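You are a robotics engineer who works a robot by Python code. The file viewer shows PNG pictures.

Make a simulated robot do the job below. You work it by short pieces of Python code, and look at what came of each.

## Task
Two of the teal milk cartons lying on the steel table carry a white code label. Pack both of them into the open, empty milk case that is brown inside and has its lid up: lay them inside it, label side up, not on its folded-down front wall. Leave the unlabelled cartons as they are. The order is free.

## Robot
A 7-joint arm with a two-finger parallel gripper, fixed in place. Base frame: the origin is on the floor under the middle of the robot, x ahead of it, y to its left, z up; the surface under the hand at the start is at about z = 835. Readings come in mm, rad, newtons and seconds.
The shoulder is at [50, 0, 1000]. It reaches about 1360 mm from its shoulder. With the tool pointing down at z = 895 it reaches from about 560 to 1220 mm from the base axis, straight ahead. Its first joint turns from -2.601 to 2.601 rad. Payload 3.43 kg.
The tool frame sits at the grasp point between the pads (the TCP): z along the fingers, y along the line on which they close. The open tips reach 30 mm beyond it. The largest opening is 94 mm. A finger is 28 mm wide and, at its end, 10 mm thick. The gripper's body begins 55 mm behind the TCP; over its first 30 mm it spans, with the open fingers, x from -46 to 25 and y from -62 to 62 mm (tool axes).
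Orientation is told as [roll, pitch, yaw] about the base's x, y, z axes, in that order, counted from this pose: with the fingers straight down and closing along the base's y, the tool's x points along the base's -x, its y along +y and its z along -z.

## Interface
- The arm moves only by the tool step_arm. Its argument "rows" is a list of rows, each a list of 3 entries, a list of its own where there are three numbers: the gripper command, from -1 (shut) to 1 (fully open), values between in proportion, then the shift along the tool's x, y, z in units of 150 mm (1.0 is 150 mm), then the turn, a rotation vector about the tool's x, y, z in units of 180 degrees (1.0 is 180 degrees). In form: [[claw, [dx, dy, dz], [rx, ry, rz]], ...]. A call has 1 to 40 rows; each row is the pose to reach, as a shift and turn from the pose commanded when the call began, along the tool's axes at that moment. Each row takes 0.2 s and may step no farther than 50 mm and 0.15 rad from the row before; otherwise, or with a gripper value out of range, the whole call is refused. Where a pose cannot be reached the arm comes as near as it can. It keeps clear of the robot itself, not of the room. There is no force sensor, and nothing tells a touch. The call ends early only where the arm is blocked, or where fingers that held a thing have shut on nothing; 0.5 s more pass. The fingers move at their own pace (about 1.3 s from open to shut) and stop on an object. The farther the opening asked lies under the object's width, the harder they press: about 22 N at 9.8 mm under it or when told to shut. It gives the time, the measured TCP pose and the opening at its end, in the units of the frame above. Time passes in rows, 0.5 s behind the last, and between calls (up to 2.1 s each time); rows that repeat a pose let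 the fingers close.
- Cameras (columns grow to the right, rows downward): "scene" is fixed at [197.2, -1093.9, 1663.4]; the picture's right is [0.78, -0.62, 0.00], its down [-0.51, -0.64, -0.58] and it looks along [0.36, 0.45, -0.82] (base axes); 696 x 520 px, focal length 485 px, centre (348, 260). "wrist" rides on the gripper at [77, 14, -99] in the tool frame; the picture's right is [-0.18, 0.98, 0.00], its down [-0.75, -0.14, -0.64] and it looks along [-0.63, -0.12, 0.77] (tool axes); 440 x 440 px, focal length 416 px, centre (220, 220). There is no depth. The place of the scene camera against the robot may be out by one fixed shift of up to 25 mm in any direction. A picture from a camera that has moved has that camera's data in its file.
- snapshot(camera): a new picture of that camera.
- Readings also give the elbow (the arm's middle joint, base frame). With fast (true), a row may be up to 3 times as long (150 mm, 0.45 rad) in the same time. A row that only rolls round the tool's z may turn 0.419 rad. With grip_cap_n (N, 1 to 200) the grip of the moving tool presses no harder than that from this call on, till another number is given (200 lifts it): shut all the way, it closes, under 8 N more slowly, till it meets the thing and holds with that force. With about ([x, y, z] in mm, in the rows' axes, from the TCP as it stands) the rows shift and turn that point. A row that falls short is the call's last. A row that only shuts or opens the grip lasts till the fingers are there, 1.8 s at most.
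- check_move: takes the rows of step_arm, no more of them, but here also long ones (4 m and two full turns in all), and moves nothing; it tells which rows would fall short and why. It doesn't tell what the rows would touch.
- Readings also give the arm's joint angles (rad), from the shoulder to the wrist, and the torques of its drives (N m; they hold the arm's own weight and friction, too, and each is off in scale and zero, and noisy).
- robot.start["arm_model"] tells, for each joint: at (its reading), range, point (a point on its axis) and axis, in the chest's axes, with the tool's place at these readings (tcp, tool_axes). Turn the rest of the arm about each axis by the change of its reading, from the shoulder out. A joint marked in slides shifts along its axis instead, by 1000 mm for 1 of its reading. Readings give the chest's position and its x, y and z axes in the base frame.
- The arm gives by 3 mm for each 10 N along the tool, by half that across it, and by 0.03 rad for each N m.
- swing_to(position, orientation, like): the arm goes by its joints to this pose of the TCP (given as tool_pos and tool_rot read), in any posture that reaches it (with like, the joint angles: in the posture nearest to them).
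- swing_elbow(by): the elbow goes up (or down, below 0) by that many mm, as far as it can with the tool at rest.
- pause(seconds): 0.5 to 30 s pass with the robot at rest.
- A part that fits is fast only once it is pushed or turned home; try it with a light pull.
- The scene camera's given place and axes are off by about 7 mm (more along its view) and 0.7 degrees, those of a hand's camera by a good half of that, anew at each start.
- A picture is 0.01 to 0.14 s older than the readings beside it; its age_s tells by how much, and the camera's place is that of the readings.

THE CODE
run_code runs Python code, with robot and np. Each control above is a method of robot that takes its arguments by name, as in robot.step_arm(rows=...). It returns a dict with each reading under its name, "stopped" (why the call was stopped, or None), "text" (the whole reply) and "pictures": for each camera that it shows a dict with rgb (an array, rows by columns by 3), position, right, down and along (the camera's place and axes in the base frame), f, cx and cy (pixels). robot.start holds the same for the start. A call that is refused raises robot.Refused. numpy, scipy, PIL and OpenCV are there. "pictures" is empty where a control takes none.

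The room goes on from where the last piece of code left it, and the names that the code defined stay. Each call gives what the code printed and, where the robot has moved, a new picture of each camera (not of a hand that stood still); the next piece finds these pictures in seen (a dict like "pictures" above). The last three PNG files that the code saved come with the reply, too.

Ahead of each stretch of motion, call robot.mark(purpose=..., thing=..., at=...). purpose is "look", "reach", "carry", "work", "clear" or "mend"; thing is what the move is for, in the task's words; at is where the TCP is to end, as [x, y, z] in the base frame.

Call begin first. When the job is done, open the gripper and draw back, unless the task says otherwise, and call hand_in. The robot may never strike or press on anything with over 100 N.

Request:
begin()

```text
The code runs in /workdir/runs/start0.
clock: 0.0
tool_pos: [974.2, -165.6, 1092.2]
tool_rot: [0.0, 0.0, 0.001]
gripper_width: 93.8
joint angles: [0.18, 1.873, 0.213, 0.269, 0.0, -1.873, -0.18]
joint torques: [2.2, 36.73, 11.35, 9.59, -0.18, -0.17, -0.23]
elbow: [877.8, -150.6, 1262.8]
chest position: [-0.1, -0.0, 1000.3]
chest axes: [[1.0, 0.0, 0.0], [0.0, 1.0, 0.0], [0.0, 0.0, 1.0]]
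at 0 s; pictures: scene, wrist
```

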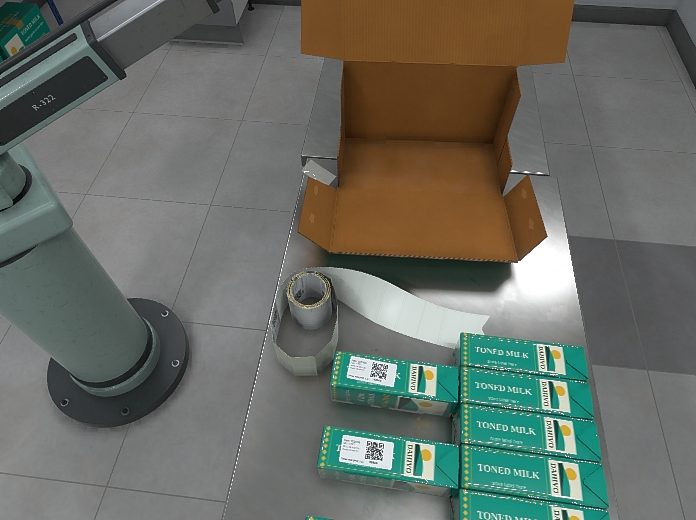

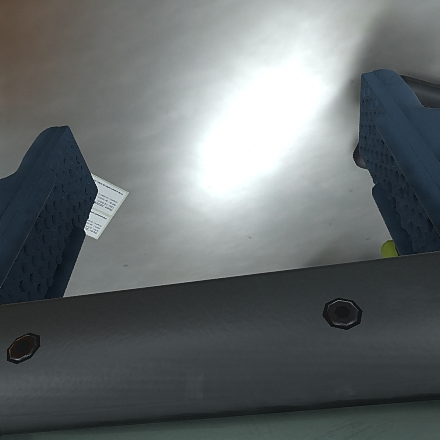

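```python
import pprint
s=robot.start
for k,v in s.items():
    if k!='pictures': print(k, v)
for c,p in s['pictures'].items():
    print(c,{k:v for k,v in p.items() if k!='rgb'})
from PIL import Image
im=Image.fromarray(s['pictures']['scene']['rgb'])
im.resize((1392,1040),Image.LANCZOS).save('a.png')
im.crop((260,250,696,520)).resize((436*4,270*4),Image.LANCZOS).save('b.png')
im.crop((270,0,620,290)).resize((350*4,290*4),Image.LANCZOS).save('c.png')
```

```text
stopped None
text clock: 0.0
tool_pos: [974.2, -165.6, 1092.2]
tool_rot: [0.0, 0.0, 0.001]
gripper_width: 93.8
joint angles: [0.18, 1.873, 0.213, 0.269, 0.0, -1.873, -0.18]
joint torques: [2.2, 36.73, 11.35, 9.59, -0.18, -0.17, -0.23]
elbow: [877.8, -150.6, 1262.8]
chest position: [-0.1, -0.0, 1000.3]
chest axes: [[1.0, 0.0, 0.0], [0.0, 1.0, 0.0], [0.0, 0.0, 1.0]]
clock 0.0
tool_pos [974.2, -165.6, 1092.2]
tool_rot [0.0, 0.0, 0.001]
gripper_width 93.8
joint angles [0.18, 1.873, 0.213, 0.269, 0.0, -1.873, -0.18]
joint torques [2.2, 36.73, 11.35, 9.59, -0.18, -0.17, -0.23]
elbow [877.8, -150.6, 1262.8]
chest position [-0.1, -0.0, 1000.3]
chest axes [[1.0, 0.0, 0.0], [0.0, 1.0, 0.0], [0.0, 0.0, 1.0]]
arm_model {'at': [0.1789, 1.87221, 0.21363, 0.2693, 0.0, -1.87204, -0.1789], 'range': [[-2.56563, 2.56563], [0.66323, 2.40855], [0.0, 0.33161], [0.0, 0.33161], [-2.86234, 2.86234], [-2.00713, 2.00713], [-3.00197, 3.00197]], 'point': [[50.0, 0.0, -130.0], [50.0, 0.0, 0.0], [607.8, -100.9, 176.2], [879.6, -150.1, 262.0], [879.6, -150.1, 262.0], [973.6, -167.1, 291.7], [973.6, -167.1, 226.7]], 'axis': [[0.0, 0.0, -1.0], [-0.178, -0.984, 0.0], [0.9397, -0.17, 0.2968], [0.9397, -0.17, 0.2968], [0.9397, -0.17, 0.2968], [-0.178, -0.984, 0.0001], [0.0, -0.0001, -1.0]], 'slides': [False, False, True, True, False, False, False],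 'tcp': [973.6, -167.1, 91.7], 'tool_axes': [[-1.0, 0.0, 0.0], [0.0, 1.0, -0.0001], [0.0, -0.0001, -1.0]]}
scene {'position': array([  197.2, -1093.9,  1663.4]), 'right': array([ 0.7818, -0.6235,  0.    ]), 'down': array([-0.5087, -0.638 , -0.5781]), 'along': array([ 0.3604,  0.452 , -0.816 ]), 'f': 485.2, 'cx': 348.0, 'cy': 260.0, 'age_s': 0.089}
wrist {'position': array([ 896.7, -151.7, 1191.3]), 'right': array([ 0.1839,  0.9829, -0.0013]), 'down': array([ 0.7531, -0.1401,  0.6428]), 'along': array([ 0.6316, -0.1192, -0.7661]), 'f': 416.4, 'cx': 220.0, 'cy': 220.0, 'age_s': 0.025}
at 0 s; pictures: a.png, b.png, c.png
```

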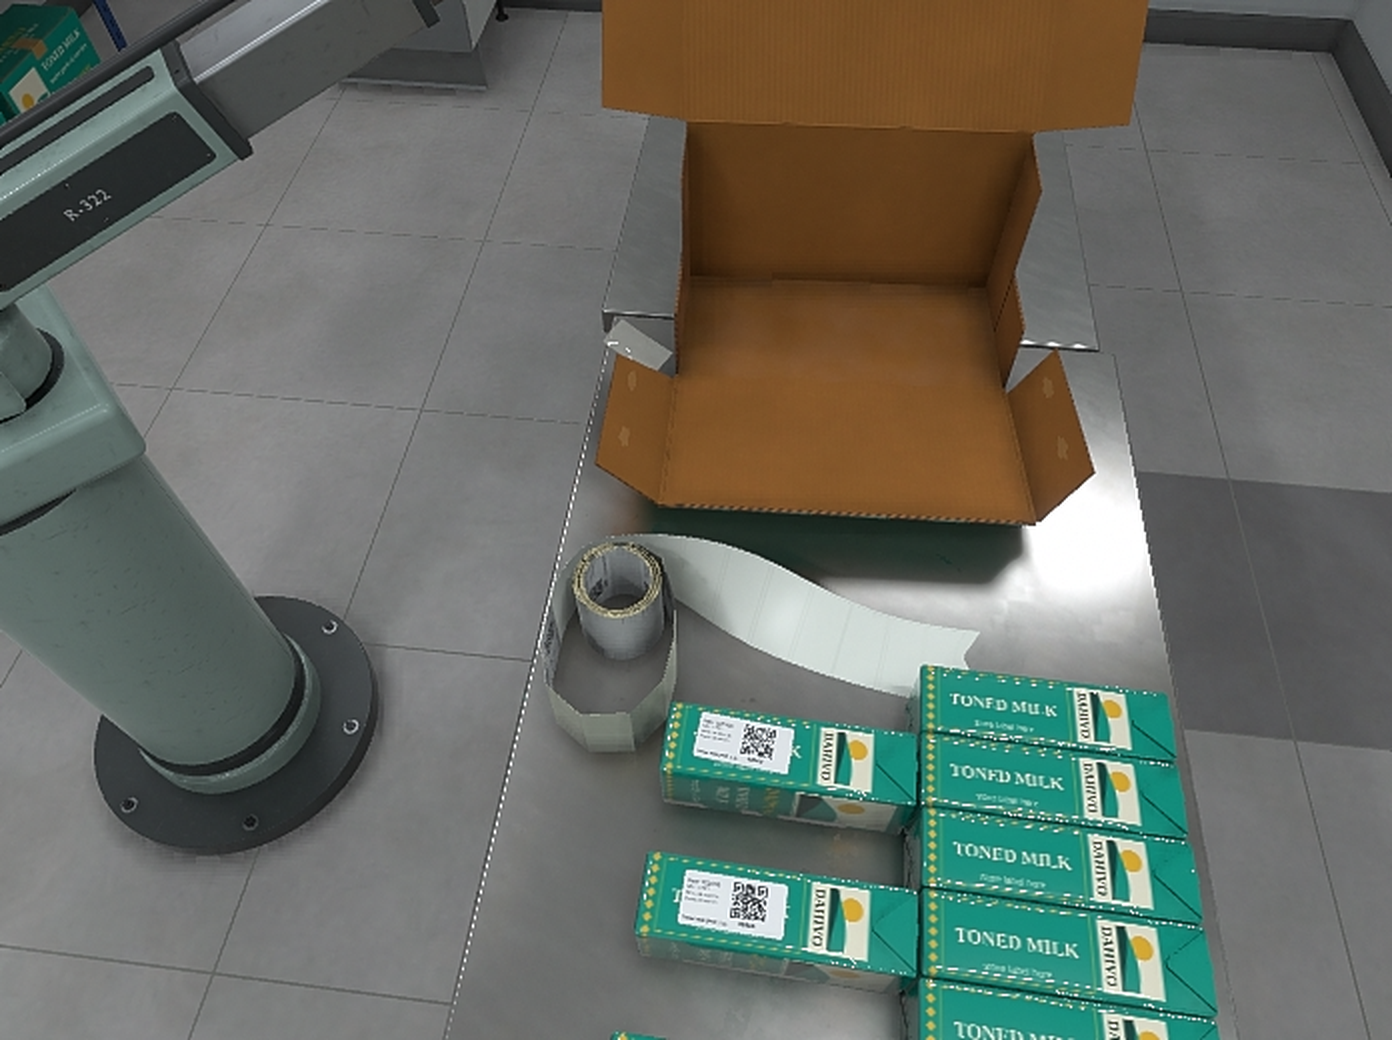

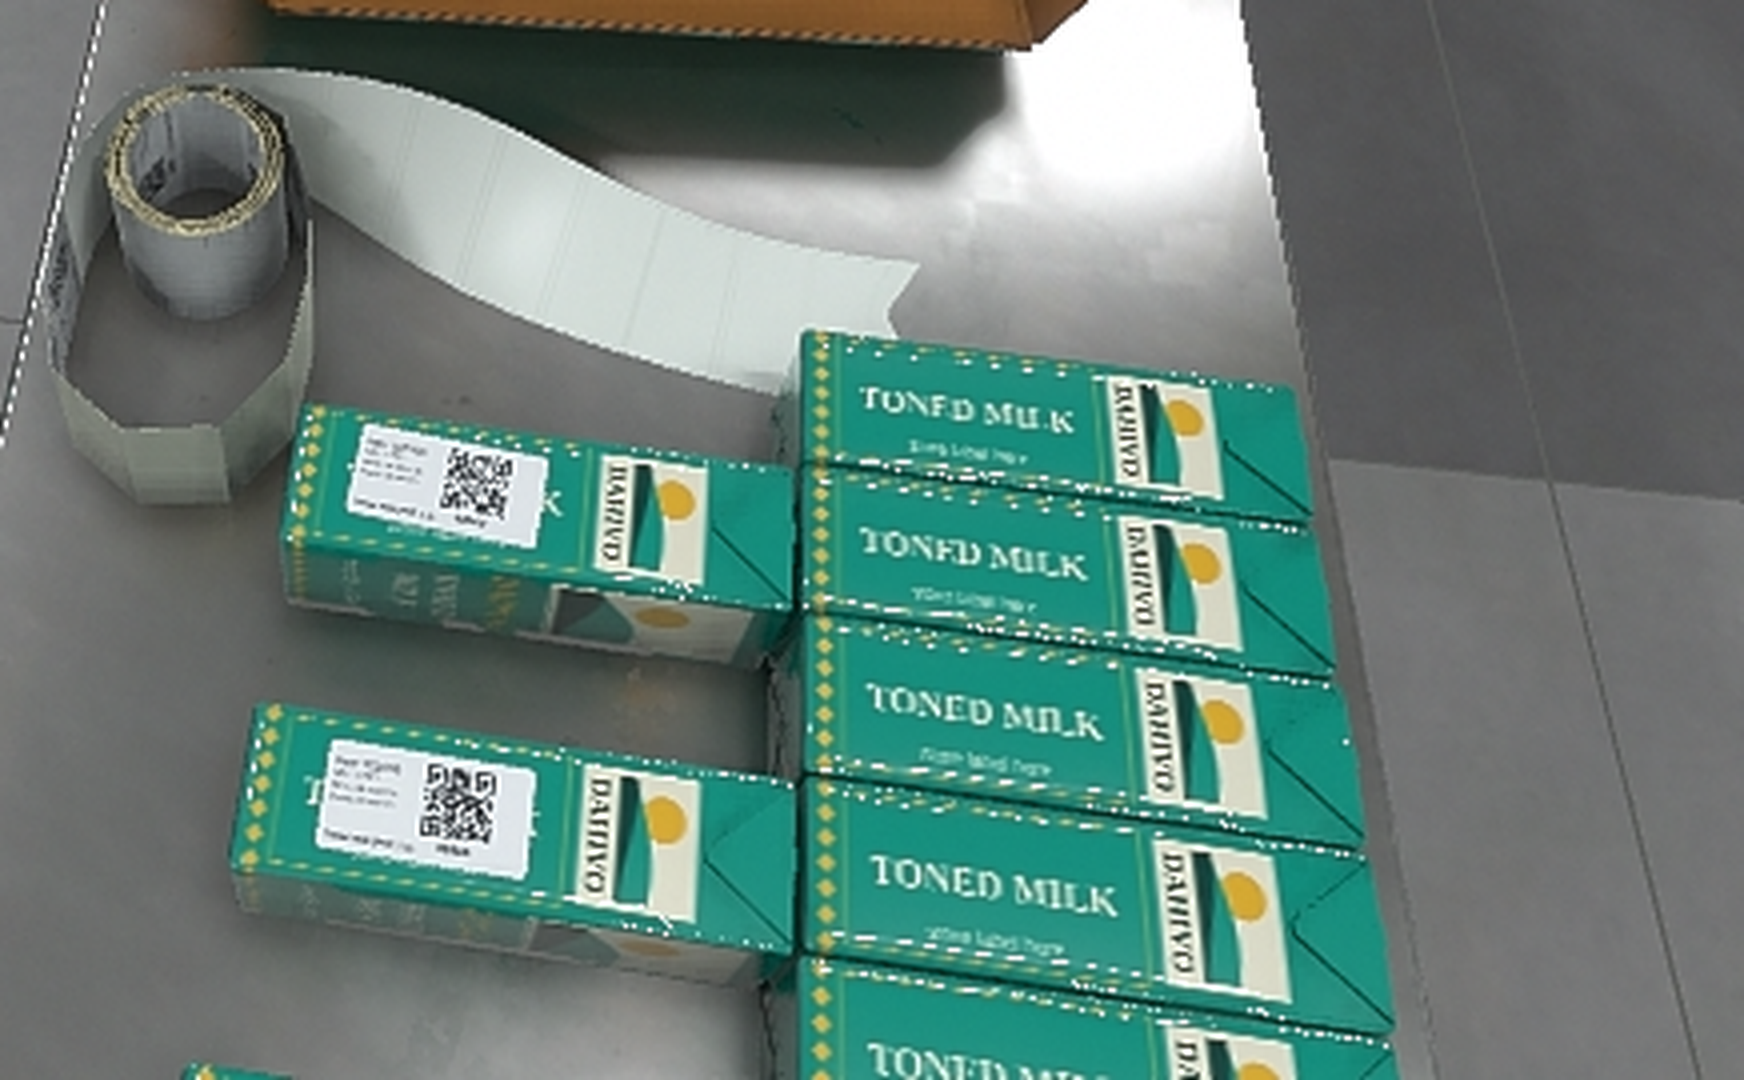

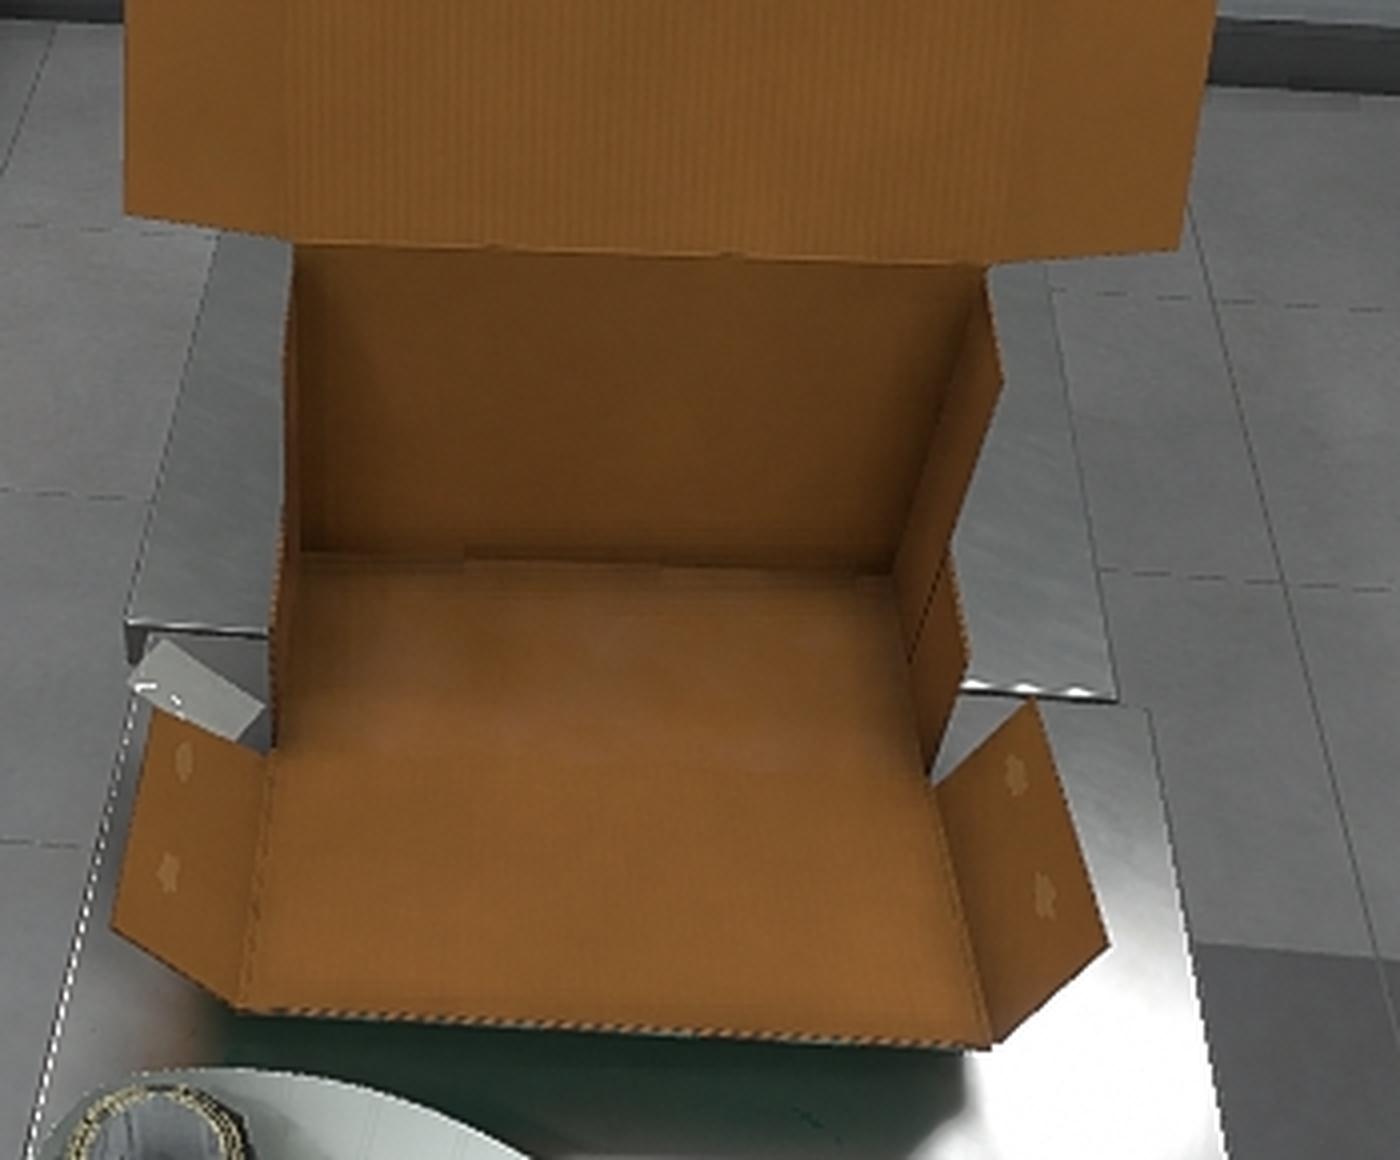

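```python
np.set_printoptions(precision=1,suppress=True)
S=robot.start['pictures']['scene']
def ray(p,u,v):
    d=np.array(p['along'])+np.array(p['right'])*(u-p['cx'])/p['f']+np.array(p['down'])*(v-p['cy'])/p['f']
    return np.array(p['position'],float),d
def atz(p,u,v,z):
    o,d=ray(p,u,v); return o+d*(z-o[2])/d[2]
def proj(p,X):
    d=np.array(X,float)-p['position']; z=d@p['along']
    return np.array([p['cx']+p['f']*(d@p['right'])/z,p['cy']+p['f']*(d@p['down'])/z])
print('tcp',proj(S,[974,-165,1092]),proj(S,[974,-165,835]))
B=lambda x,y:(260+x/4,250+y/4)
C=lambda x,y:(270+x/4,y/4)
for n,uv in dict(tabL1=(303,165),tabL2=(225,515),tabR1=(557,177),tabR2=(590,360),
  cbl=C(300,552),cbr=C(893,573),cfl=C(275,752),cfr=C(930,780),wl=C(243,1008),wr=C(992,1047),
  A_bl=B(288,603),A_br=B(765,668),B_bl=B(238,912),B_br=B(762,985)).items():
    print(n,uv,atz(S,*uv,835))
for z in (895,900,905,910):
  print(z)
  for n,uv in dict(A1=B(305,403),A2=B(797,468),A3=B(793,610),A4=B(282,540),B1=B(255,703),B2=B(797,781),B3=B(795,955),B4=B(230,868),U1=B(803,330),U2=B(1297,386),U3=B(1312,520),U4=B(803,462)).items():
    print(n,atz(S,*uv,z))
```

```text
tcp [359.7 -13.6] [357.9  80.5]
tabL1 (303, 165) [ 653.9 -345.7  835. ]
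tabL2 (225, 515) [ 119.4 -890.6  835. ]
tabR1 (557, 177) [1103.1 -755.9  835. ]
tabR2 (590, 360) [  769.  -1085.5   835. ]
cbl (345.0, 138.0) [ 794.4 -332.7  835. ]
cbr (493.25, 143.25) [1074.5 -581.3  835. ]
cfl (338.75, 188.0) [ 674.8 -460.2  835. ]
cfr (502.5, 195.0) [ 957.1 -713.7  835. ]
wl (330.75, 252.0) [ 547.5 -596.   835. ]
wr (518.0, 261.75) [ 837.7 -859.7  835. ]
A_bl (332.0, 400.75) [ 354.7 -851.8  835. ]
A_br (451.25, 417.0) [  496.3 -1000.7   835. ]
B_bl (319.5, 478.0) [ 263.4 -938.4  835. ]
B_br (450.5, 496.25) [  406.9 -1086.6   835. ]
895
A1 [ 402.  -804.7  895. ]
A2 [ 545.3 -956.8  895. ]
A3 [ 500.1 -998.1  895. ]
A4 [ 357.4 -846.9  895. ]
B1 [ 309.1 -892.8  895. ]
B2 [  453.2 -1045.4   895. ]
B3 [  408.3 -1087.6   895. ]
B4 [ 265.3 -935.5  895. ]
U1 [ 594.1 -913.6  895. ]
U2 [  741.  -1064.9   895. ]
U3 [  695.  -1105.3   895. ]
U4 [ 549.3 -956.5  895. ]
900
A1 [ 400.7 -806.6  900. ]
A2 [ 543.1 -957.7  900. ]
A3 [ 498.2 -998.7  900. ]
A4 [ 356.3 -848.5  900. ]
B1 [ 308.3 -894.1  900. ]
B2 [  451.6 -1045.7   900. ]
B3 [  406.9 -1087.7   900. ]
B4 [ 264.9 -936.6  900. ]
U1 [ 591.5 -914.7  900. ]
U2 [  737.4 -1065.1   900. ]
U3 [  691.8 -1105.2   900. ]
U4 [ 547.  -957.4  900. ]
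905
A1 [ 399.3 -808.5  905. ]
A2 [ 540.8 -958.6  905. ]
A3 [ 496.2 -999.3  905. ]
A4 [ 355.3 -850.2  905. ]
B1 [ 307.6 -895.4  905. ]
B2 [  449.9 -1046.    905. ]
B3 [  405.5 -1087.7   905. ]
B4 [ 264.5 -937.6  905. ]
U1 [ 588.9 -915.9  905. ]
U2 [  733.9 -1065.3   905. ]
U3 [  688.5 -1105.1   905. ]
U4 [ 544.7 -958.3  905. ]
910
A1 [ 398.  -810.4  910. ]
A2 [ 538.5 -959.5  910. ]
A3 [ 494.2 -999.9  910. ]
A4 [ 354.3 -851.8  910. ]
B1 [ 306.9 -896.7  910. ]
B2 [  448.2 -1046.3   910. ]
B3 [  404.2 -1087.7   910. ]
B4 [ 264.  -938.6  910. ]
U1 [ 586.3 -917.1  910. ]
U2 [  730.3 -1065.5   910. ]
U3 [  685.3 -1105.1   910. ]
U4 [ 542.4 -959.2  910. ]
at 0 s; pictures: none, as the robot has not moved
```

```python
def onplane(p,u,v,P0,n):
    o,d=ray(p,u,v); return o+d*((np.array(P0)-o)@n)/(d@n)
cbl=atz(S,*C(300,552),838); cbr=atz(S,*C(893,573),838)
U=(cbr-cbl)/np.linalg.norm(cbr-cbl); V=np.array([U[1],-U[0],0]); Z=np.array([0,0,1.])
print(U*100,V*100,np.linalg.norm(cbr-cbl))
loc=lambda X:np.array([(X-cbl)@U,(X-cbl)@V,X[2]])
pol=lambda X:np.array([np.hypot(X[0]-50,X[1]),np.degrees(np.arctan2(X[1],X[0]-50)),X[2]])
for n,uv in dict(tl=C(295,243),tr=C(985,265),lfl=C(125,213),lfr=C(1180,247),ltl=C(123,0),ltr=C(1217,0)).items():
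    X=onplane(S,*uv,cbl,V); print(n,X,loc(X),pol(X))
for n,uv in dict(rt=C(1003,380),lt=C(284,355)).items():
    for z in (1020,1035,1050):
        X=atz(S,*uv,z); print(n,X,loc(X),pol(X))
for n,uv in dict(r1=C(970,660),r2=C(950,545),r3=C(912,660),rt=C(1003,380)).items():
    X=onplane(S,*uv,cbr,U); print(n,X,loc(X))
for n,uv in dict(cfl=C(275,752),cfr=C(930,780),wl=C(243,1008),wr=C(992,1047),t2l=C(125,622),t2r=C(1118,697)).items():
    X=atz(S,*uv,838); print(n,X,loc(X),pol(X))
im.crop((290,140,360,210)).resize((980,980),Image.BICUBIC).save('a.png')
im.crop((480,130,580,230)).resize((1000,1000),Image.BICUBIC).save('b.png')
Image.fromarray(robot.start['pictures']['wrist']['rgb']).resize((1100,1100),Image.BICUBIC).save('c.png')
```

```text
[ 74.8 -66.4   0. ] [-66.4 -74.8   0. ] 373.161938256861
tl [ 791.  -334.3 1052.5] [  -1.6   -0.  1052.5] [ 812.9  -24.3 1052.5]
tr [1069.3 -581.3 1052. ] [ 370.4   -0.  1052. ] [1173.4  -29.7 1052. ]
lfl [ 722.4 -273.4 1067.2] [ -93.4   -0.  1067.2] [ 725.9  -22.1 1067.2]
lfr [1143.1 -646.8 1065.9] [ 469.1   -0.  1065.9] [1270.1  -30.6 1065.9]
ltl [ 728.4 -278.7 1180.5] [ -85.4    0.  1180.5] [ 733.4  -22.3 1180.5]
ltr [1121.5 -627.7 1194.3] [ 440.3    0.  1194.3] [1241.8  -30.4 1194.3]
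rt [1040.4 -629.6 1020. ] [ 380.9   55.3 1020. ] [1173.6  -32.4 1020. ]
rt [1020.7 -640.4 1035. ] [ 373.4   76.4 1035. ] [1163.   -33.4 1035. ]
rt [1001.1 -651.3 1050. ] [ 365.9   97.6 1050. ] [1152.7  -34.4 1050. ]
lt [ 753.  -372.5 1020. ] [  -4.7   53.8 1020. ] [ 795.6  -27.9 1020. ]
lt [ 740.1 -389.3 1035. ] [  -3.3   74.9 1035. ] [ 792.3  -29.4 1035. ]
lt [ 727.1 -406.1 1050. ] [  -1.8   96.1 1050. ] [ 789.6  -31.  1050. ]
r1 [ 958.7 -710.   925.3] [373.2 169.6 925.3]
r2 [1017.1 -644.3  929.8] [373.2  81.7 929.8]
r3 [1015.7 -645.8  843.6] [373.2  83.8 843.6]
rt [1020.2 -640.7 1035.4] [ 373.2   77.  1035.4]
cfl [ 673.1 -462.5  838. ] [ -4.7 174.2 838. ] [776.  -36.6 838. ]
cfr [ 954.4 -715.1  838. ] [373.3 176.3 838. ] [1152.9  -38.3  838. ]
wl [ 546.2 -597.8  838. ] [ -9.8 359.6 838. ] [776.9 -50.3 838. ]
wr [ 835.3 -860.6  838. ] [380.9 364.1 838. ] [1165.1  -47.6  838. ]
t2l [ 668.3 -318.6  838. ] [-103.9   69.8  838. ] [695.5 -27.3 838. ]
t2r [1093.3 -740.3  838. ] [493.9 102.9 838. ] [1279.3  -35.4  838. ]
at 0 s; pictures: a.png, b.png, c.png
```

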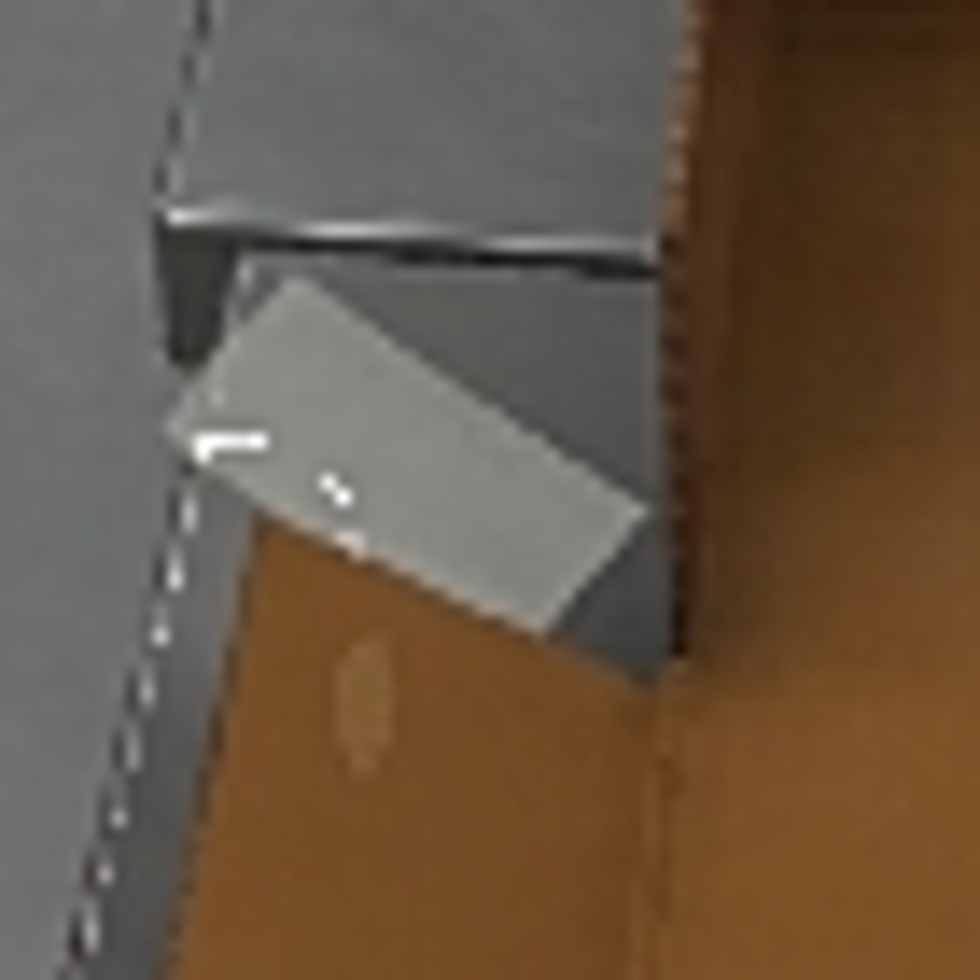

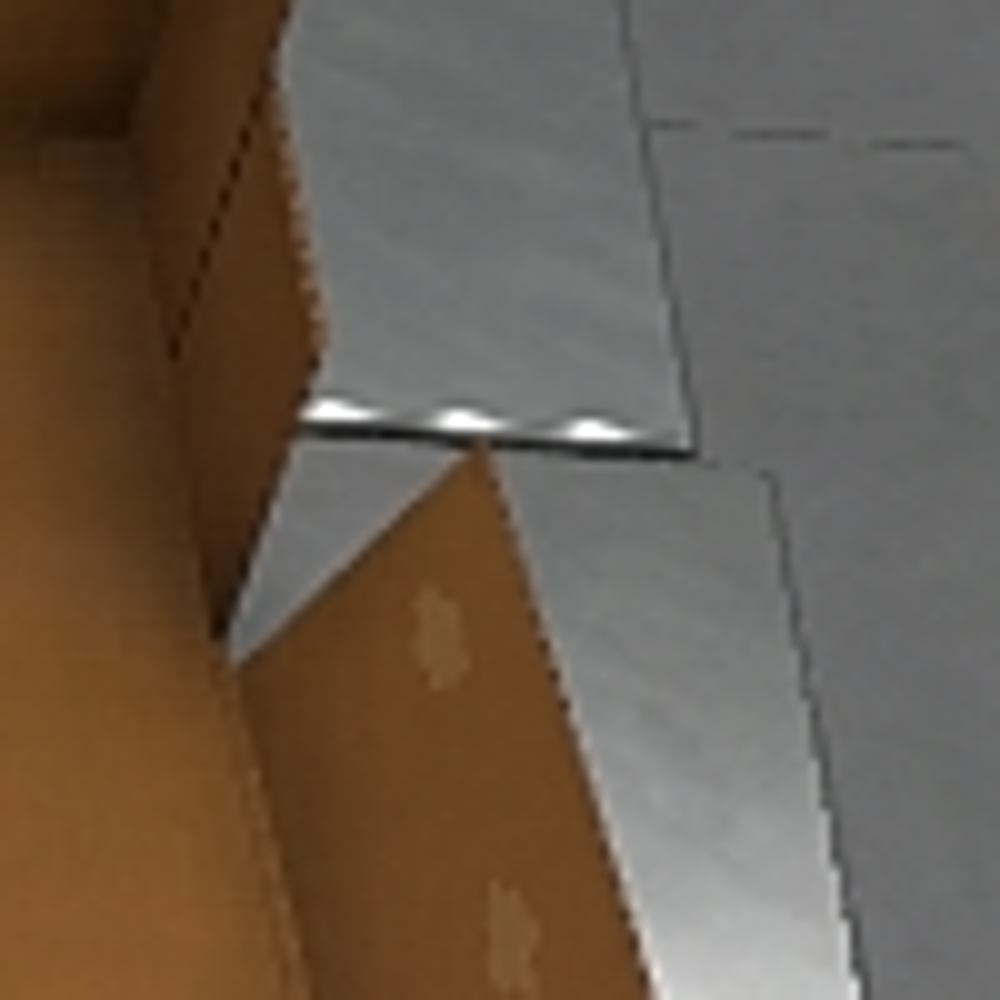

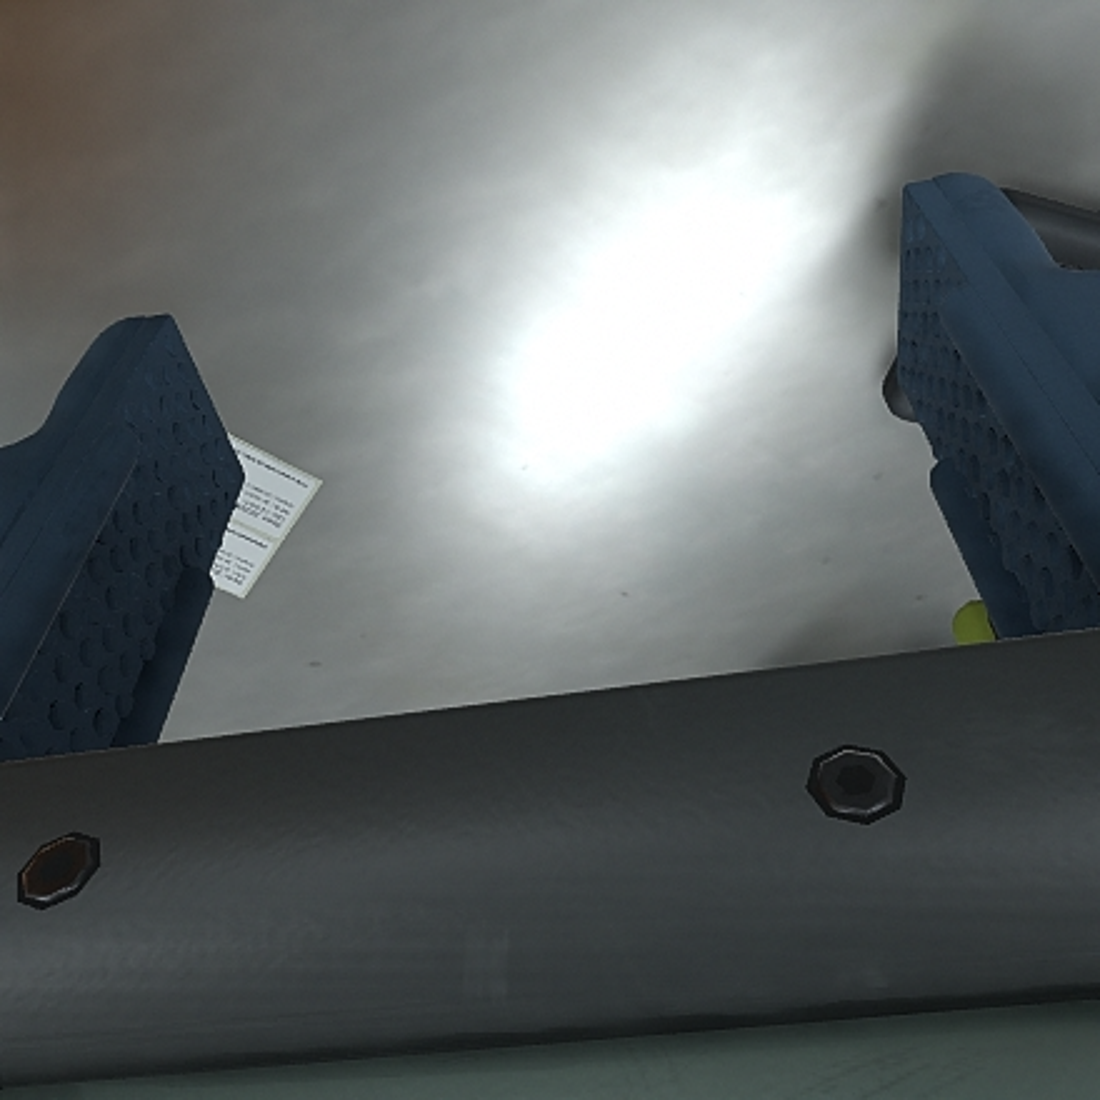

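```python
from scipy.spatial.transform import Rotation as Rot, Slerp
from scipy.interpolate import CubicSpline, PchipInterpolator
R0=np.diag([-1.,1,-1])
def Rof(rpy): return Rot.from_euler('xyz',rpy).as_matrix()@R0
cmdP=np.array(robot.start['tool_pos'],float); cmdR=Rof(robot.start['tool_rot'])
def mkrows(poses):
    rows=[]
    for g,P,R in poses:
        d=cmdR.T@(np.array(P)-cmdP)/150
        r=Rot.from_matrix(cmdR.T@R).as_rotvec()/np.pi
        rows.append([float(g),d.tolist(),r.tolist()])
    return rows
log=[]
def run(poses,**kw):
    global cmdP,cmdR
    r=robot.step_arm(rows=mkrows(poses),**kw)
    cmdP=np.array(poses[-1][1],float); cmdR=poses[-1][2]
    log.append(r); print(r['text']); print('cmd',cmdP,'stopped',r['stopped'])
    return r
W=lambda u,v,z:np.array([*(cbl+U*u+V*v)[:2],z])
l0=loc(cmdP); print(l0)
Ac=np.mean([atz(S,*B(*q),910) for q in ((305,403),(797,468),(793,610),(282,540))],0); print(Ac,loc(Ac))
wp=np.array([cmdP,W(-150,-205,1075),W(-228,-55,1062),W(-190,130,1062),W(-60,390,1055),[Ac[0]-14,Ac[1]+15,1010]])
t=np.r_[0,np.cumsum(np.linalg.norm(np.diff(wp,axis=0),axis=1))]; print(t)
cs=CubicSpline(t,wp,bc_type='natural')
yawf=lambda s:np.radians(-46.7)*s/t[-1]
def ease(n): 
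    x=np.arange(1,n+1)/n; return 0.45*x+0.55*(3*x**2-2*x**3)
seg1=[(1,cs(s),Rof([0,0,yawf(s)])) for s in ease(15)*t[3]]
for g,P,R in seg1: print(P,loc(P),pol(P))
print(robot.check_move(rows=mkrows(seg1))['text'])
w0=robot.start['pictures']['wrist']
Rs=Rof(robot.start['tool_rot']);Ps=np.array(robot.start['tool_pos'])
def wcam(P,R):
    M=R@Rs.T
    return dict(position=P+M@(w0['position']-Ps),right=M@w0['right'],down=M@w0['down'],along=M@w0['along'],f=w0['f'],cx=220,cy=220)
c=wcam(*seg1[-1][1:])
for q in [(0,0,838),(0,175,838),(0,170,925),(0,80,925),(0,77,1035),(-104,70,835),(0,360,838)]:
    print(q,proj(c,W(*q)))
```

```text
[  23.3 -247.8 1092.2]
[ 446.3 -905.4  910. ] [119.6 655.9 910. ]
[   0.   179.4  348.9  537.8  828.6 1140.2]
[ 957.5 -152.6 1090.3] [   2.2 -246.4 1090.3] [ 920.2   -9.5 1090.3]
[ 934.8 -135.7 1087.7] [ -25.9 -244.  1087.7] [ 895.2   -8.7 1087.7]
[ 907.  -116.8 1084.6] [ -59.3 -239.7 1084.6] [ 864.9   -7.8 1084.6]
[ 874.3  -98.8 1081. ] [ -95.7 -231.4 1081. ] [ 830.2   -6.8 1081. ]
[ 837.   -85.8 1077.1] [-132.2 -216.4 1077.1] [ 791.7   -6.2 1077.1]
[ 795.2  -82.2 1072.9] [-165.9 -191.3 1072.9] [ 749.7   -6.3 1072.9]
[ 750.5  -90.2 1068.8] [-194.  -155.7 1068.8] [ 706.3   -7.3 1068.8]
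[ 706.8 -108.5 1065.2] [-214.5 -112.9 1065.2] [ 665.7   -9.4 1065.2]
[ 667.6 -134.8 1062.5] [-226.4  -67.3 1062.5] [ 632.2  -12.3 1062.5]
[ 636.2 -166.  1061.1] [-229.2  -23.1 1061.1] [ 609.2  -15.8 1061.1]
[ 612.2 -199.3 1060.7] [-225.    17.7 1060.7] [ 596.4  -19.5 1060.7]
[ 594.1 -232.1 1060.9] [-216.7   54.3 1060.9] [ 591.6  -23.1 1060.9]
[ 580.6 -262.2 1061.3] [-206.9   85.7 1061.3] [ 591.9  -26.3 1061.3]
[ 570.7 -287.5 1061.7] [-197.5  111.2 1061.7] [ 594.8  -28.9 1061.7]
[ 563.8 -306.5 1062. ] [-190.  130. 1062.] [ 598.3  -30.8 1062. ]
would fall short: row 9, 10, 11, 12, 13, 14, 15 (row 9: the arm would meet the robot's body; short by 22.0 mm and 0.017 rad; no clear posture reaches the last pose from here; it does with the tool turned by [0.105, -0.244, 0.0] rad about the base axes)
(0, 0, 838) [316.5 231.5]
(0, 175, 838) [146.8 211. ]
(0, 170, 925) [138.6 276.8]
(0, 80, 925) [244.3 288. ]
(0, 77, 1035) [256.1 417.2]
(-104, 70, 835) [274.2 131.1]
(0, 360, 838) [-48.7 187.3]
at 0 s; pictures: scene, wrist
```

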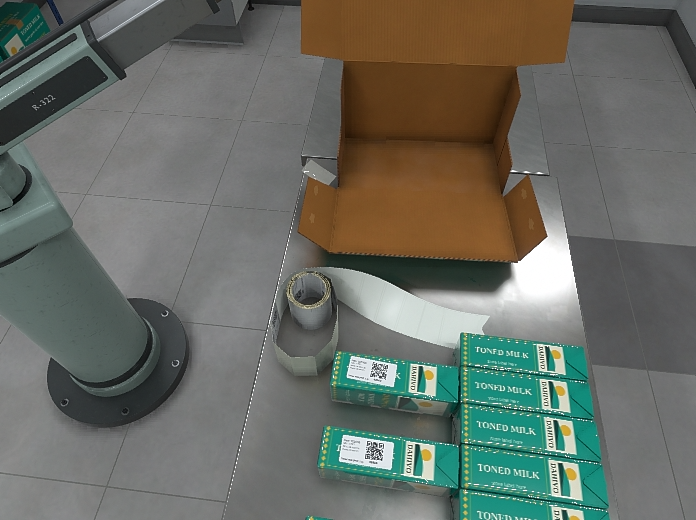

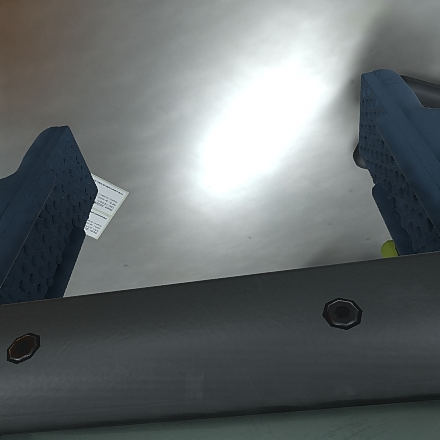

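```python
def PP(r,az,z): a=np.radians(az); return np.array([50+r*np.cos(a),r*np.sin(a),z])
for r,z in [(600,1030),(600,1000),(600,980),(600,960),(580,980),(620,1010)]:
    print(r,z,robot.check_move(rows=mkrows([(1,PP(r,-22,z),Rof([0,0,np.radians(-20)]))]))['text'])
```

```text
600 1030 every row is in reach
600 1000 every row is in reach
600 980 every row is in reach
600 960 every row is in reach
580 980 every row is in reach
620 1010 every row is in reach
at 0 s; pictures: scene, wrist
```

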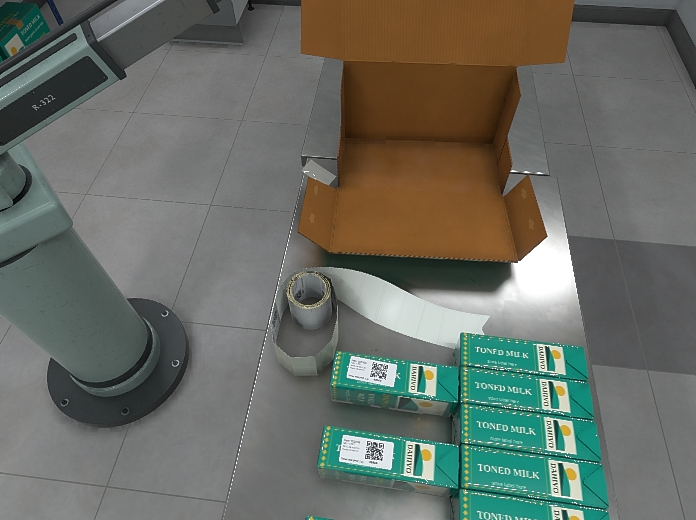

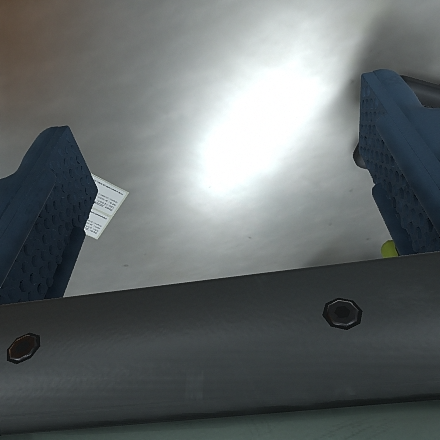

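```python
wp=np.array([cmdP,W(-168,-205,1045),W(-242,-55,1012),W(-195,130,1015),W(-60,390,1035),[Ac[0]-14,Ac[1]+15,1010]])
t=np.r_[0,np.cumsum(np.linalg.norm(np.diff(wp,axis=0),axis=1))]
cs=CubicSpline(t,wp,bc_type='natural')
seg1=[(1,cs(s),Rof([0,0,yawf(s)])) for s in ease(16)*t[3]]
for g,P,R in seg1: print(P,loc(P),pol(P))
ck=robot.check_move(rows=mkrows(seg1))['text']; print(ck)
if ck.startswith('every'):
    robot.mark(purpose='reach',thing='labelled milk carton nearer the case',at=[float(Ac[0]),float(Ac[1]),895.])
    r1=run(seg1)
```

```text
[ 958.7 -152.6 1087.7] [   3.1 -247.2 1087.7] [ 921.4   -9.5 1087.7]
[ 937.9 -135.6 1081.8] [ -23.7 -246.1 1081.8] [ 898.2   -8.7 1081.8]
[ 912.5 -116.3 1074.5] [ -55.5 -243.7 1074.5] [ 870.3   -7.7 1074.5]
[ 882.7  -97.  1066.2] [ -90.6 -238.4 1066.2] [ 838.4   -6.6 1066.2]
[ 848.8  -80.8 1057. ] [-126.7 -228.  1057. ] [ 802.9   -5.8 1057. ]
[ 810.8  -71.3 1047.1] [-161.4 -209.8 1047.1] [ 764.2   -5.4 1047.1]
[ 769.   -72.1 1036.7] [-192.2 -181.5 1036.7] [ 722.6   -5.7 1036.7]
[ 725.7  -83.7 1026.7] [-216.9 -144.1 1026.7] [ 680.9   -7.1 1026.7]
[ 684.7 -104.5 1018.2] [-233.7 -101.3 1018.2] [ 643.2   -9.3 1018.2]
[ 649.3 -132.1 1012.2] [-241.8  -57.1 1012.2] [ 613.7  -12.4 1012.2]
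[ 621.8 -164.  1009.3] [-241.3  -15.  1009.3] [ 594.8  -16.  1009.3]
[ 601.2 -197.4 1008.8] [-234.5   23.6 1008.8] [ 585.5  -19.7 1008.8]
[ 585.9 -230.  1009.8] [-224.3   58.1 1009.8] [ 583.2  -23.2 1009.8]
[ 574.5 -259.5 1011.6] [-213.2   87.8 1011.6] [ 585.2  -26.3 1011.6]
[ 566.1 -284.4 1013.4] [-203.   112.  1013.4] [ 589.2  -28.9 1013.4]
[ 560.1 -303.2 1015. ] [-195.  130. 1015.] [ 593.4  -30.7 1015. ]
every row is in reach
clock: 3.7
tool_pos: [559.6, -304.3, 1014.7]
tool_rot: [0.005, -0.001, -0.393]
gripper_width: 93.8
joint angles: [0.541, 1.918, 0.042, 0.089, 0.005, -1.918, -0.147]
joint torques: [2.06, 22.45, 12.94, 10.72, -0.32, 0.09, -0.22]
elbow: [478.1, -257.2, 1183.3]
joints allow a turn about the tool's z of: [3.142, -2.793]
chest position: [-0.1, -0.0, 1000.3]
chest axes: [[1.0, 0.0, 0.0], [0.0, 1.0, 0.0], [0.0, 0.0, 1.0]]
cmd [ 560.1 -303.2 1015. ] stopped None
at 4 s; pictures: scene, wrist
```

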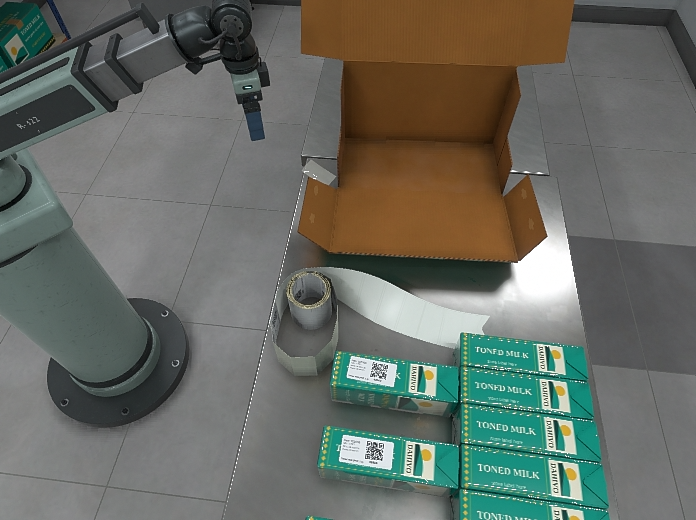

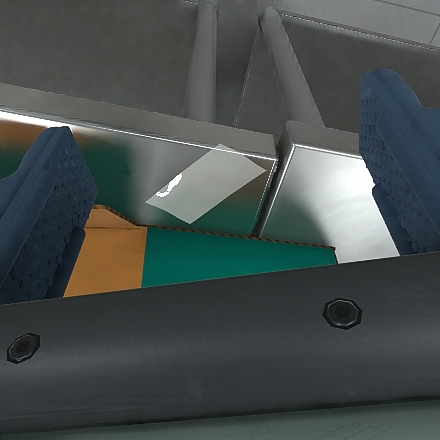

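```python
from PIL import ImageDraw
P1=dict(seen)
def show(p,box,k,fn,pts=(),lines=()):
    im=Image.fromarray(p['rgb']).crop(box).resize(((box[2]-box[0])*k,(box[3]-box[1])*k),Image.BICUBIC)
    d=ImageDraw.Draw(im)
    T=lambda X:tuple((proj(p,X)-box[:2])*k)
    for X in pts:
        x,y=T(X); d.ellipse([x-3,y-3,x+3,y+3],outline='red')
    for a,b in lines: d.line([T(a),T(b)],fill='yellow')
    im.save(fn)
P=np.array(r1['tool_pos']);R=Rof(r1['tool_rot'])
tp=lambda *q:P+R@np.array(q,float)
show(P1['scene'],(130,0,350,200),6,'a.png',[tp(0,0,0),tp(14,-47,30),tp(-14,-47,30),tp(14,-57,30),tp(-14,-57,30),tp(14,47,30),tp(-14,47,30),tp(77,14,-99),tp(0,0,-200)])
show(P1['wrist'],(80,100,380,310),5,'b.png',[W(0,0,838),W(0,175,838),atz(S,*C(125,622),835)])
```

```text
at 4 s; pictures: a.png, b.png
```

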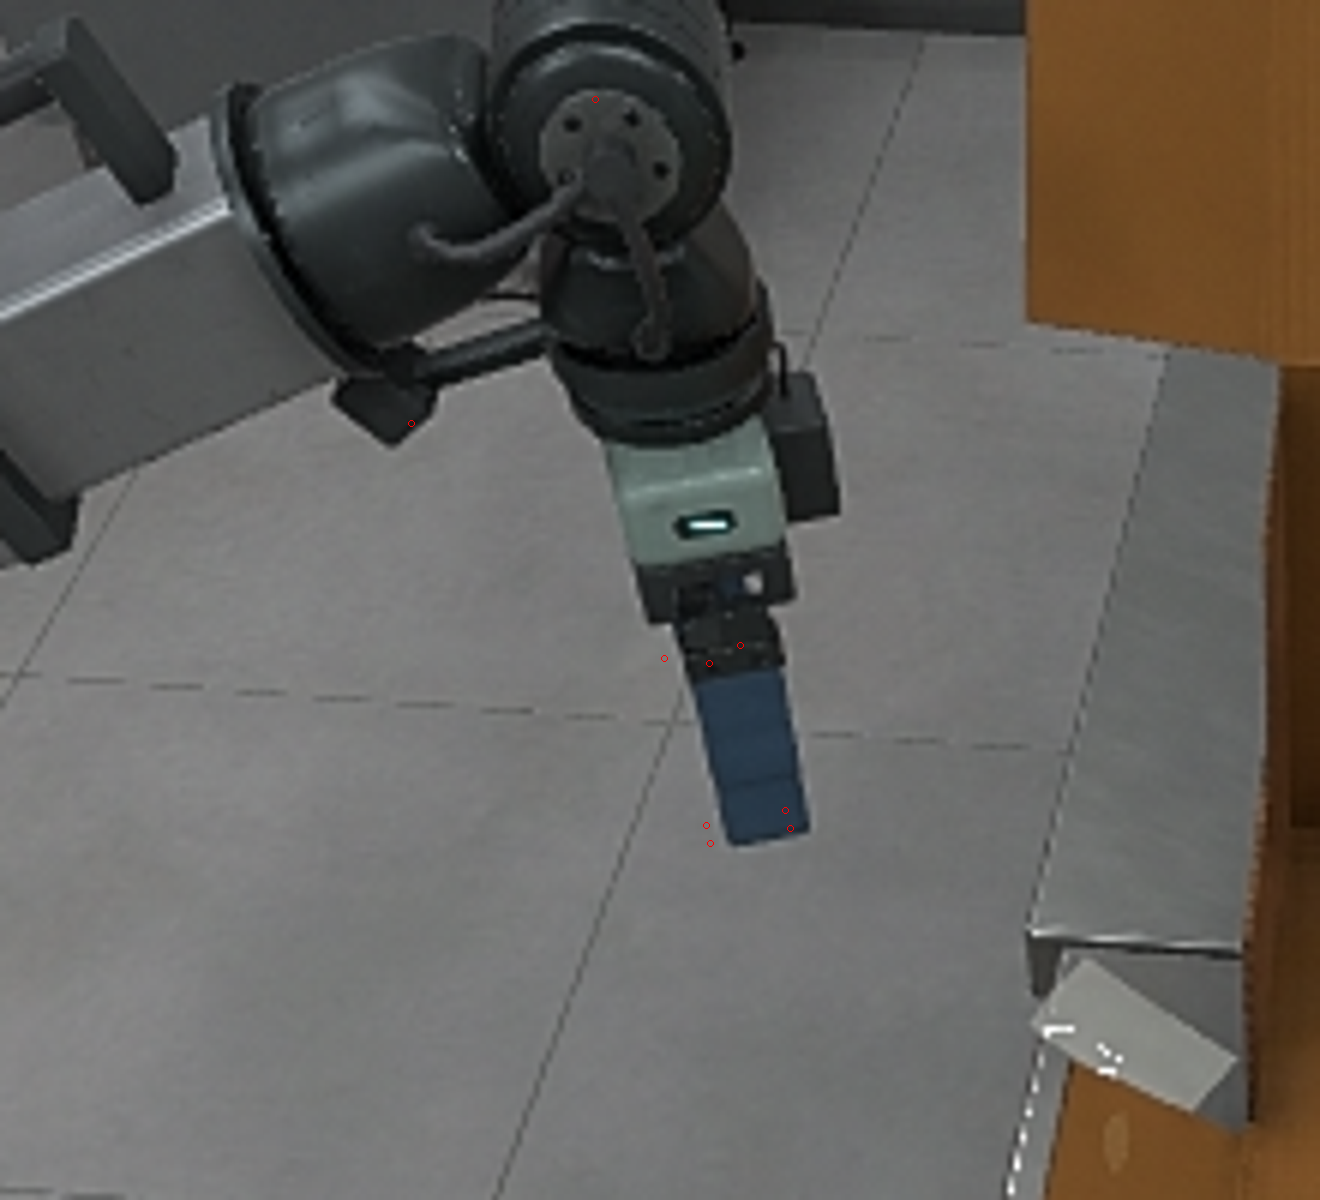

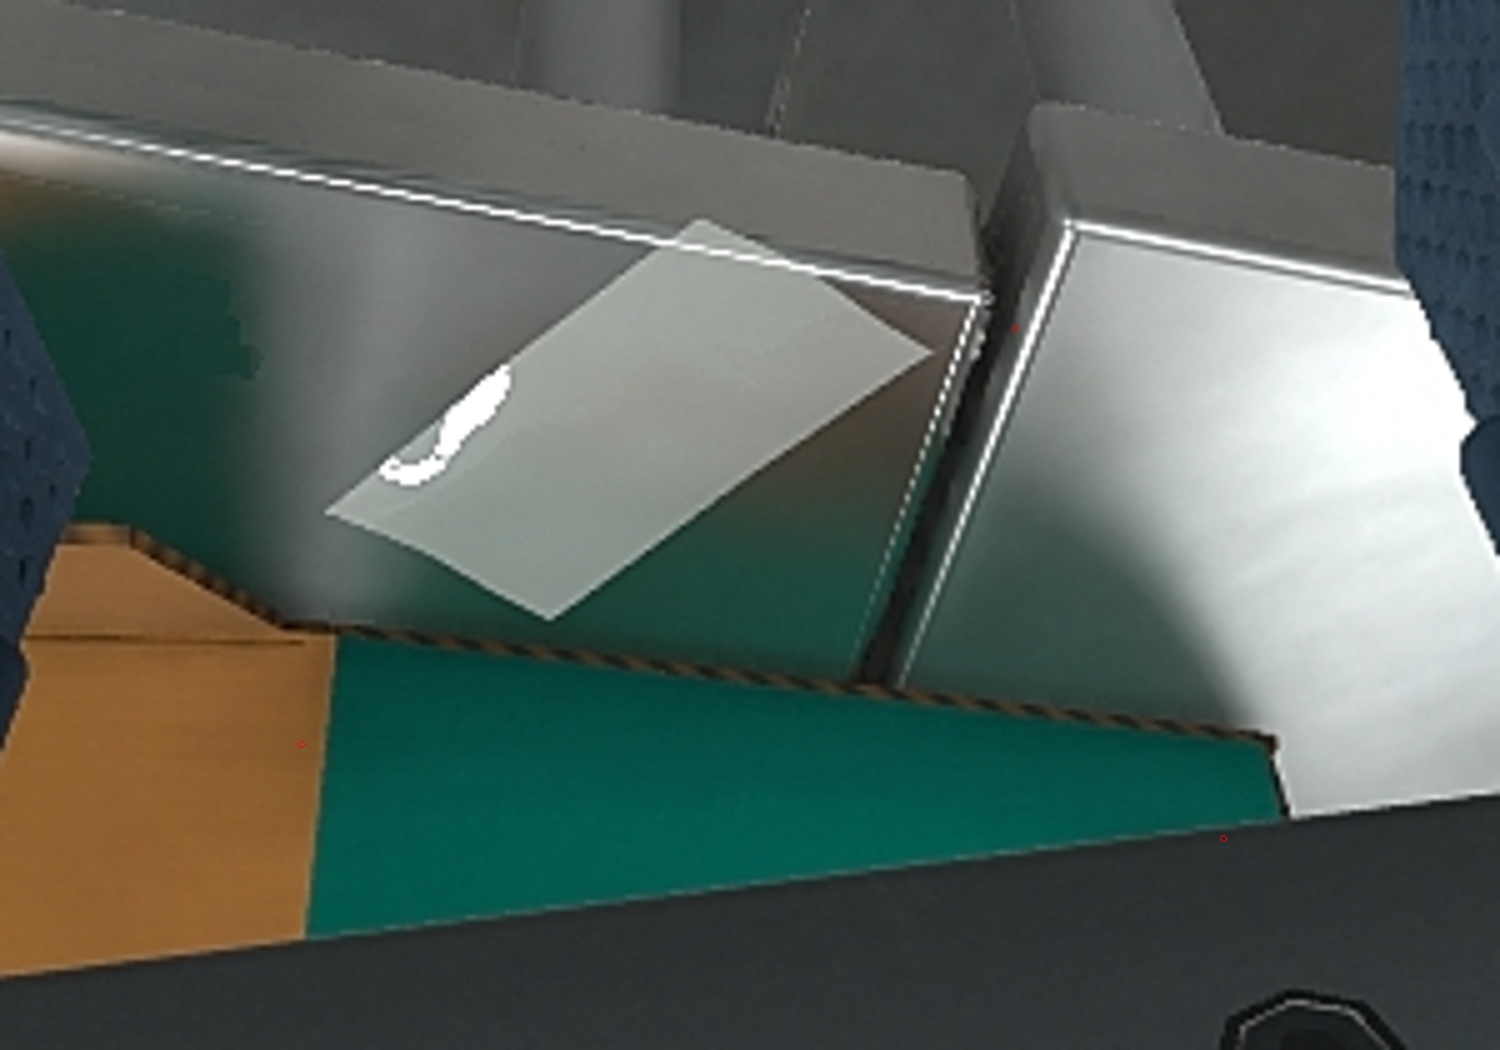

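```python
w1=P1['wrist']
def tri(obs):
    A=np.zeros((3,3));b=np.zeros(3)
    for p,uv in obs:
        o,d=ray(p,*uv);d=d/np.linalg.norm(d);M=np.eye(3)-np.outer(d,d);A+=M;b+=M@o
    X=np.linalg.solve(A,b); return X,[proj(p,X)-uv for p,uv in obs]
sA=lambda x,y:(290+x/14,140+y/14); wA=lambda x,y:(80+x/5,100+y/5)
pairs1=[(sA(165,425),wA(700,218)),(sA(298,275),wA(935,352)),(sA(648,512),wA(550,620)),(sA(165,213),wA(1072,225))]
for a,b in pairs1:
    X,e=tri([(S,a),(w1,b)]); print(loc(X),e,loc(atz(S,*a,835)),loc(atz(w1,*b,835)))
for q in [(335,628),(1277,735),(285,625)]:
    print(loc(atz(w1,*wA(*q),835)),atz(w1,*wA(*q),835))
print({k:v for k,v in w1.items() if k!='rgb'})
```

```text
[-103.9  113.5  823.8] [array([-2.1,  2. ]), array([3.9, 7.8])] [-97.6 118.  835. ] [-116.7  118.6  835. ]
[-83.7  70.7 820.3] [array([-1.5,  1.8]), array([3.2, 5.9])] [-78.3  79.9 835. ] [-98.3  78.1 835. ]
[-17.5 129.  823. ] [array([-1.5,  1.9]), array([3.1, 5.4])] [-13.2 134.4 835. ] [-33.8 132.9 835. ]
[-109.5   53.5  818.1] [array([-1.5,  1.7]), array([3.2, 6.1])] [-103.2   65.4  835. ] [-123.7   62.5  835. ]
[-26.6 170.3 835. ] [ 659.4 -445.1  835. ]
[-25.2  -2.9 835. ] [ 775.3 -316.5  835. ]
[-26. 179. 835.] [ 654. -452.  835.]
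{'position': array([ 493.3, -261.5, 1113.7]), 'right': array([0.5, 0.8, 0. ]), 'down': array([ 0.6, -0.4,  0.6]), 'along': array([ 0.5, -0.3, -0.8]), 'f': 416.4, 'cx': 220.0, 'cy': 220.0, 'age_s': 0.046}
at 4 s; pictures: none, as the robot has not moved
```

```python
wp2=np.array([cmdP,W(-75,390,1035),W(78,652,1005)])
t2=np.r_[0,np.cumsum(np.linalg.norm(np.diff(wp2,axis=0),axis=1))]
cs2=CubicSpline(t2,wp2,bc_type='natural')
y0=yawf(t[3]);y1=np.radians(-46.7)
seg2=[(1,cs2(e*t2[-1]),Rof([0,0,y0+(y1-y0)*e])) for e in ease(17)]
ck=robot.check_move(rows=mkrows(seg2))['text']; print(ck)
if ck.startswith('every'):
    robot.mark(purpose='reach',thing='labelled milk carton nearer the case',at=W(104,655,895).tolist())
    r2=run(seg2)
```

```text
every row is in reach
clock: 7.6
tool_pos: [416.2, -875.5, 1004.7]
tool_rot: [0.004, -0.002, -0.817]
gripper_width: 93.8
joint angles: [1.175, 1.784, 0.215, 0.255, 0.003, -1.782, -0.358]
joint torques: [1.63, 37.36, 9.41, 7.21, -0.19, 0.02, -0.17]
elbow: [379.6, -786.4, 1182.9]
joints allow a turn about the tool's z of: [3.316, -2.618]
chest position: [-0.1, -0.0, 1000.3]
chest axes: [[1.0, 0.0, 0.0], [0.0, 1.0, 0.0], [0.0, 0.0, 1.0]]
cmd [ 417.7 -874.8 1005. ] stopped None
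at 8 s; pictures: scene, wrist
```

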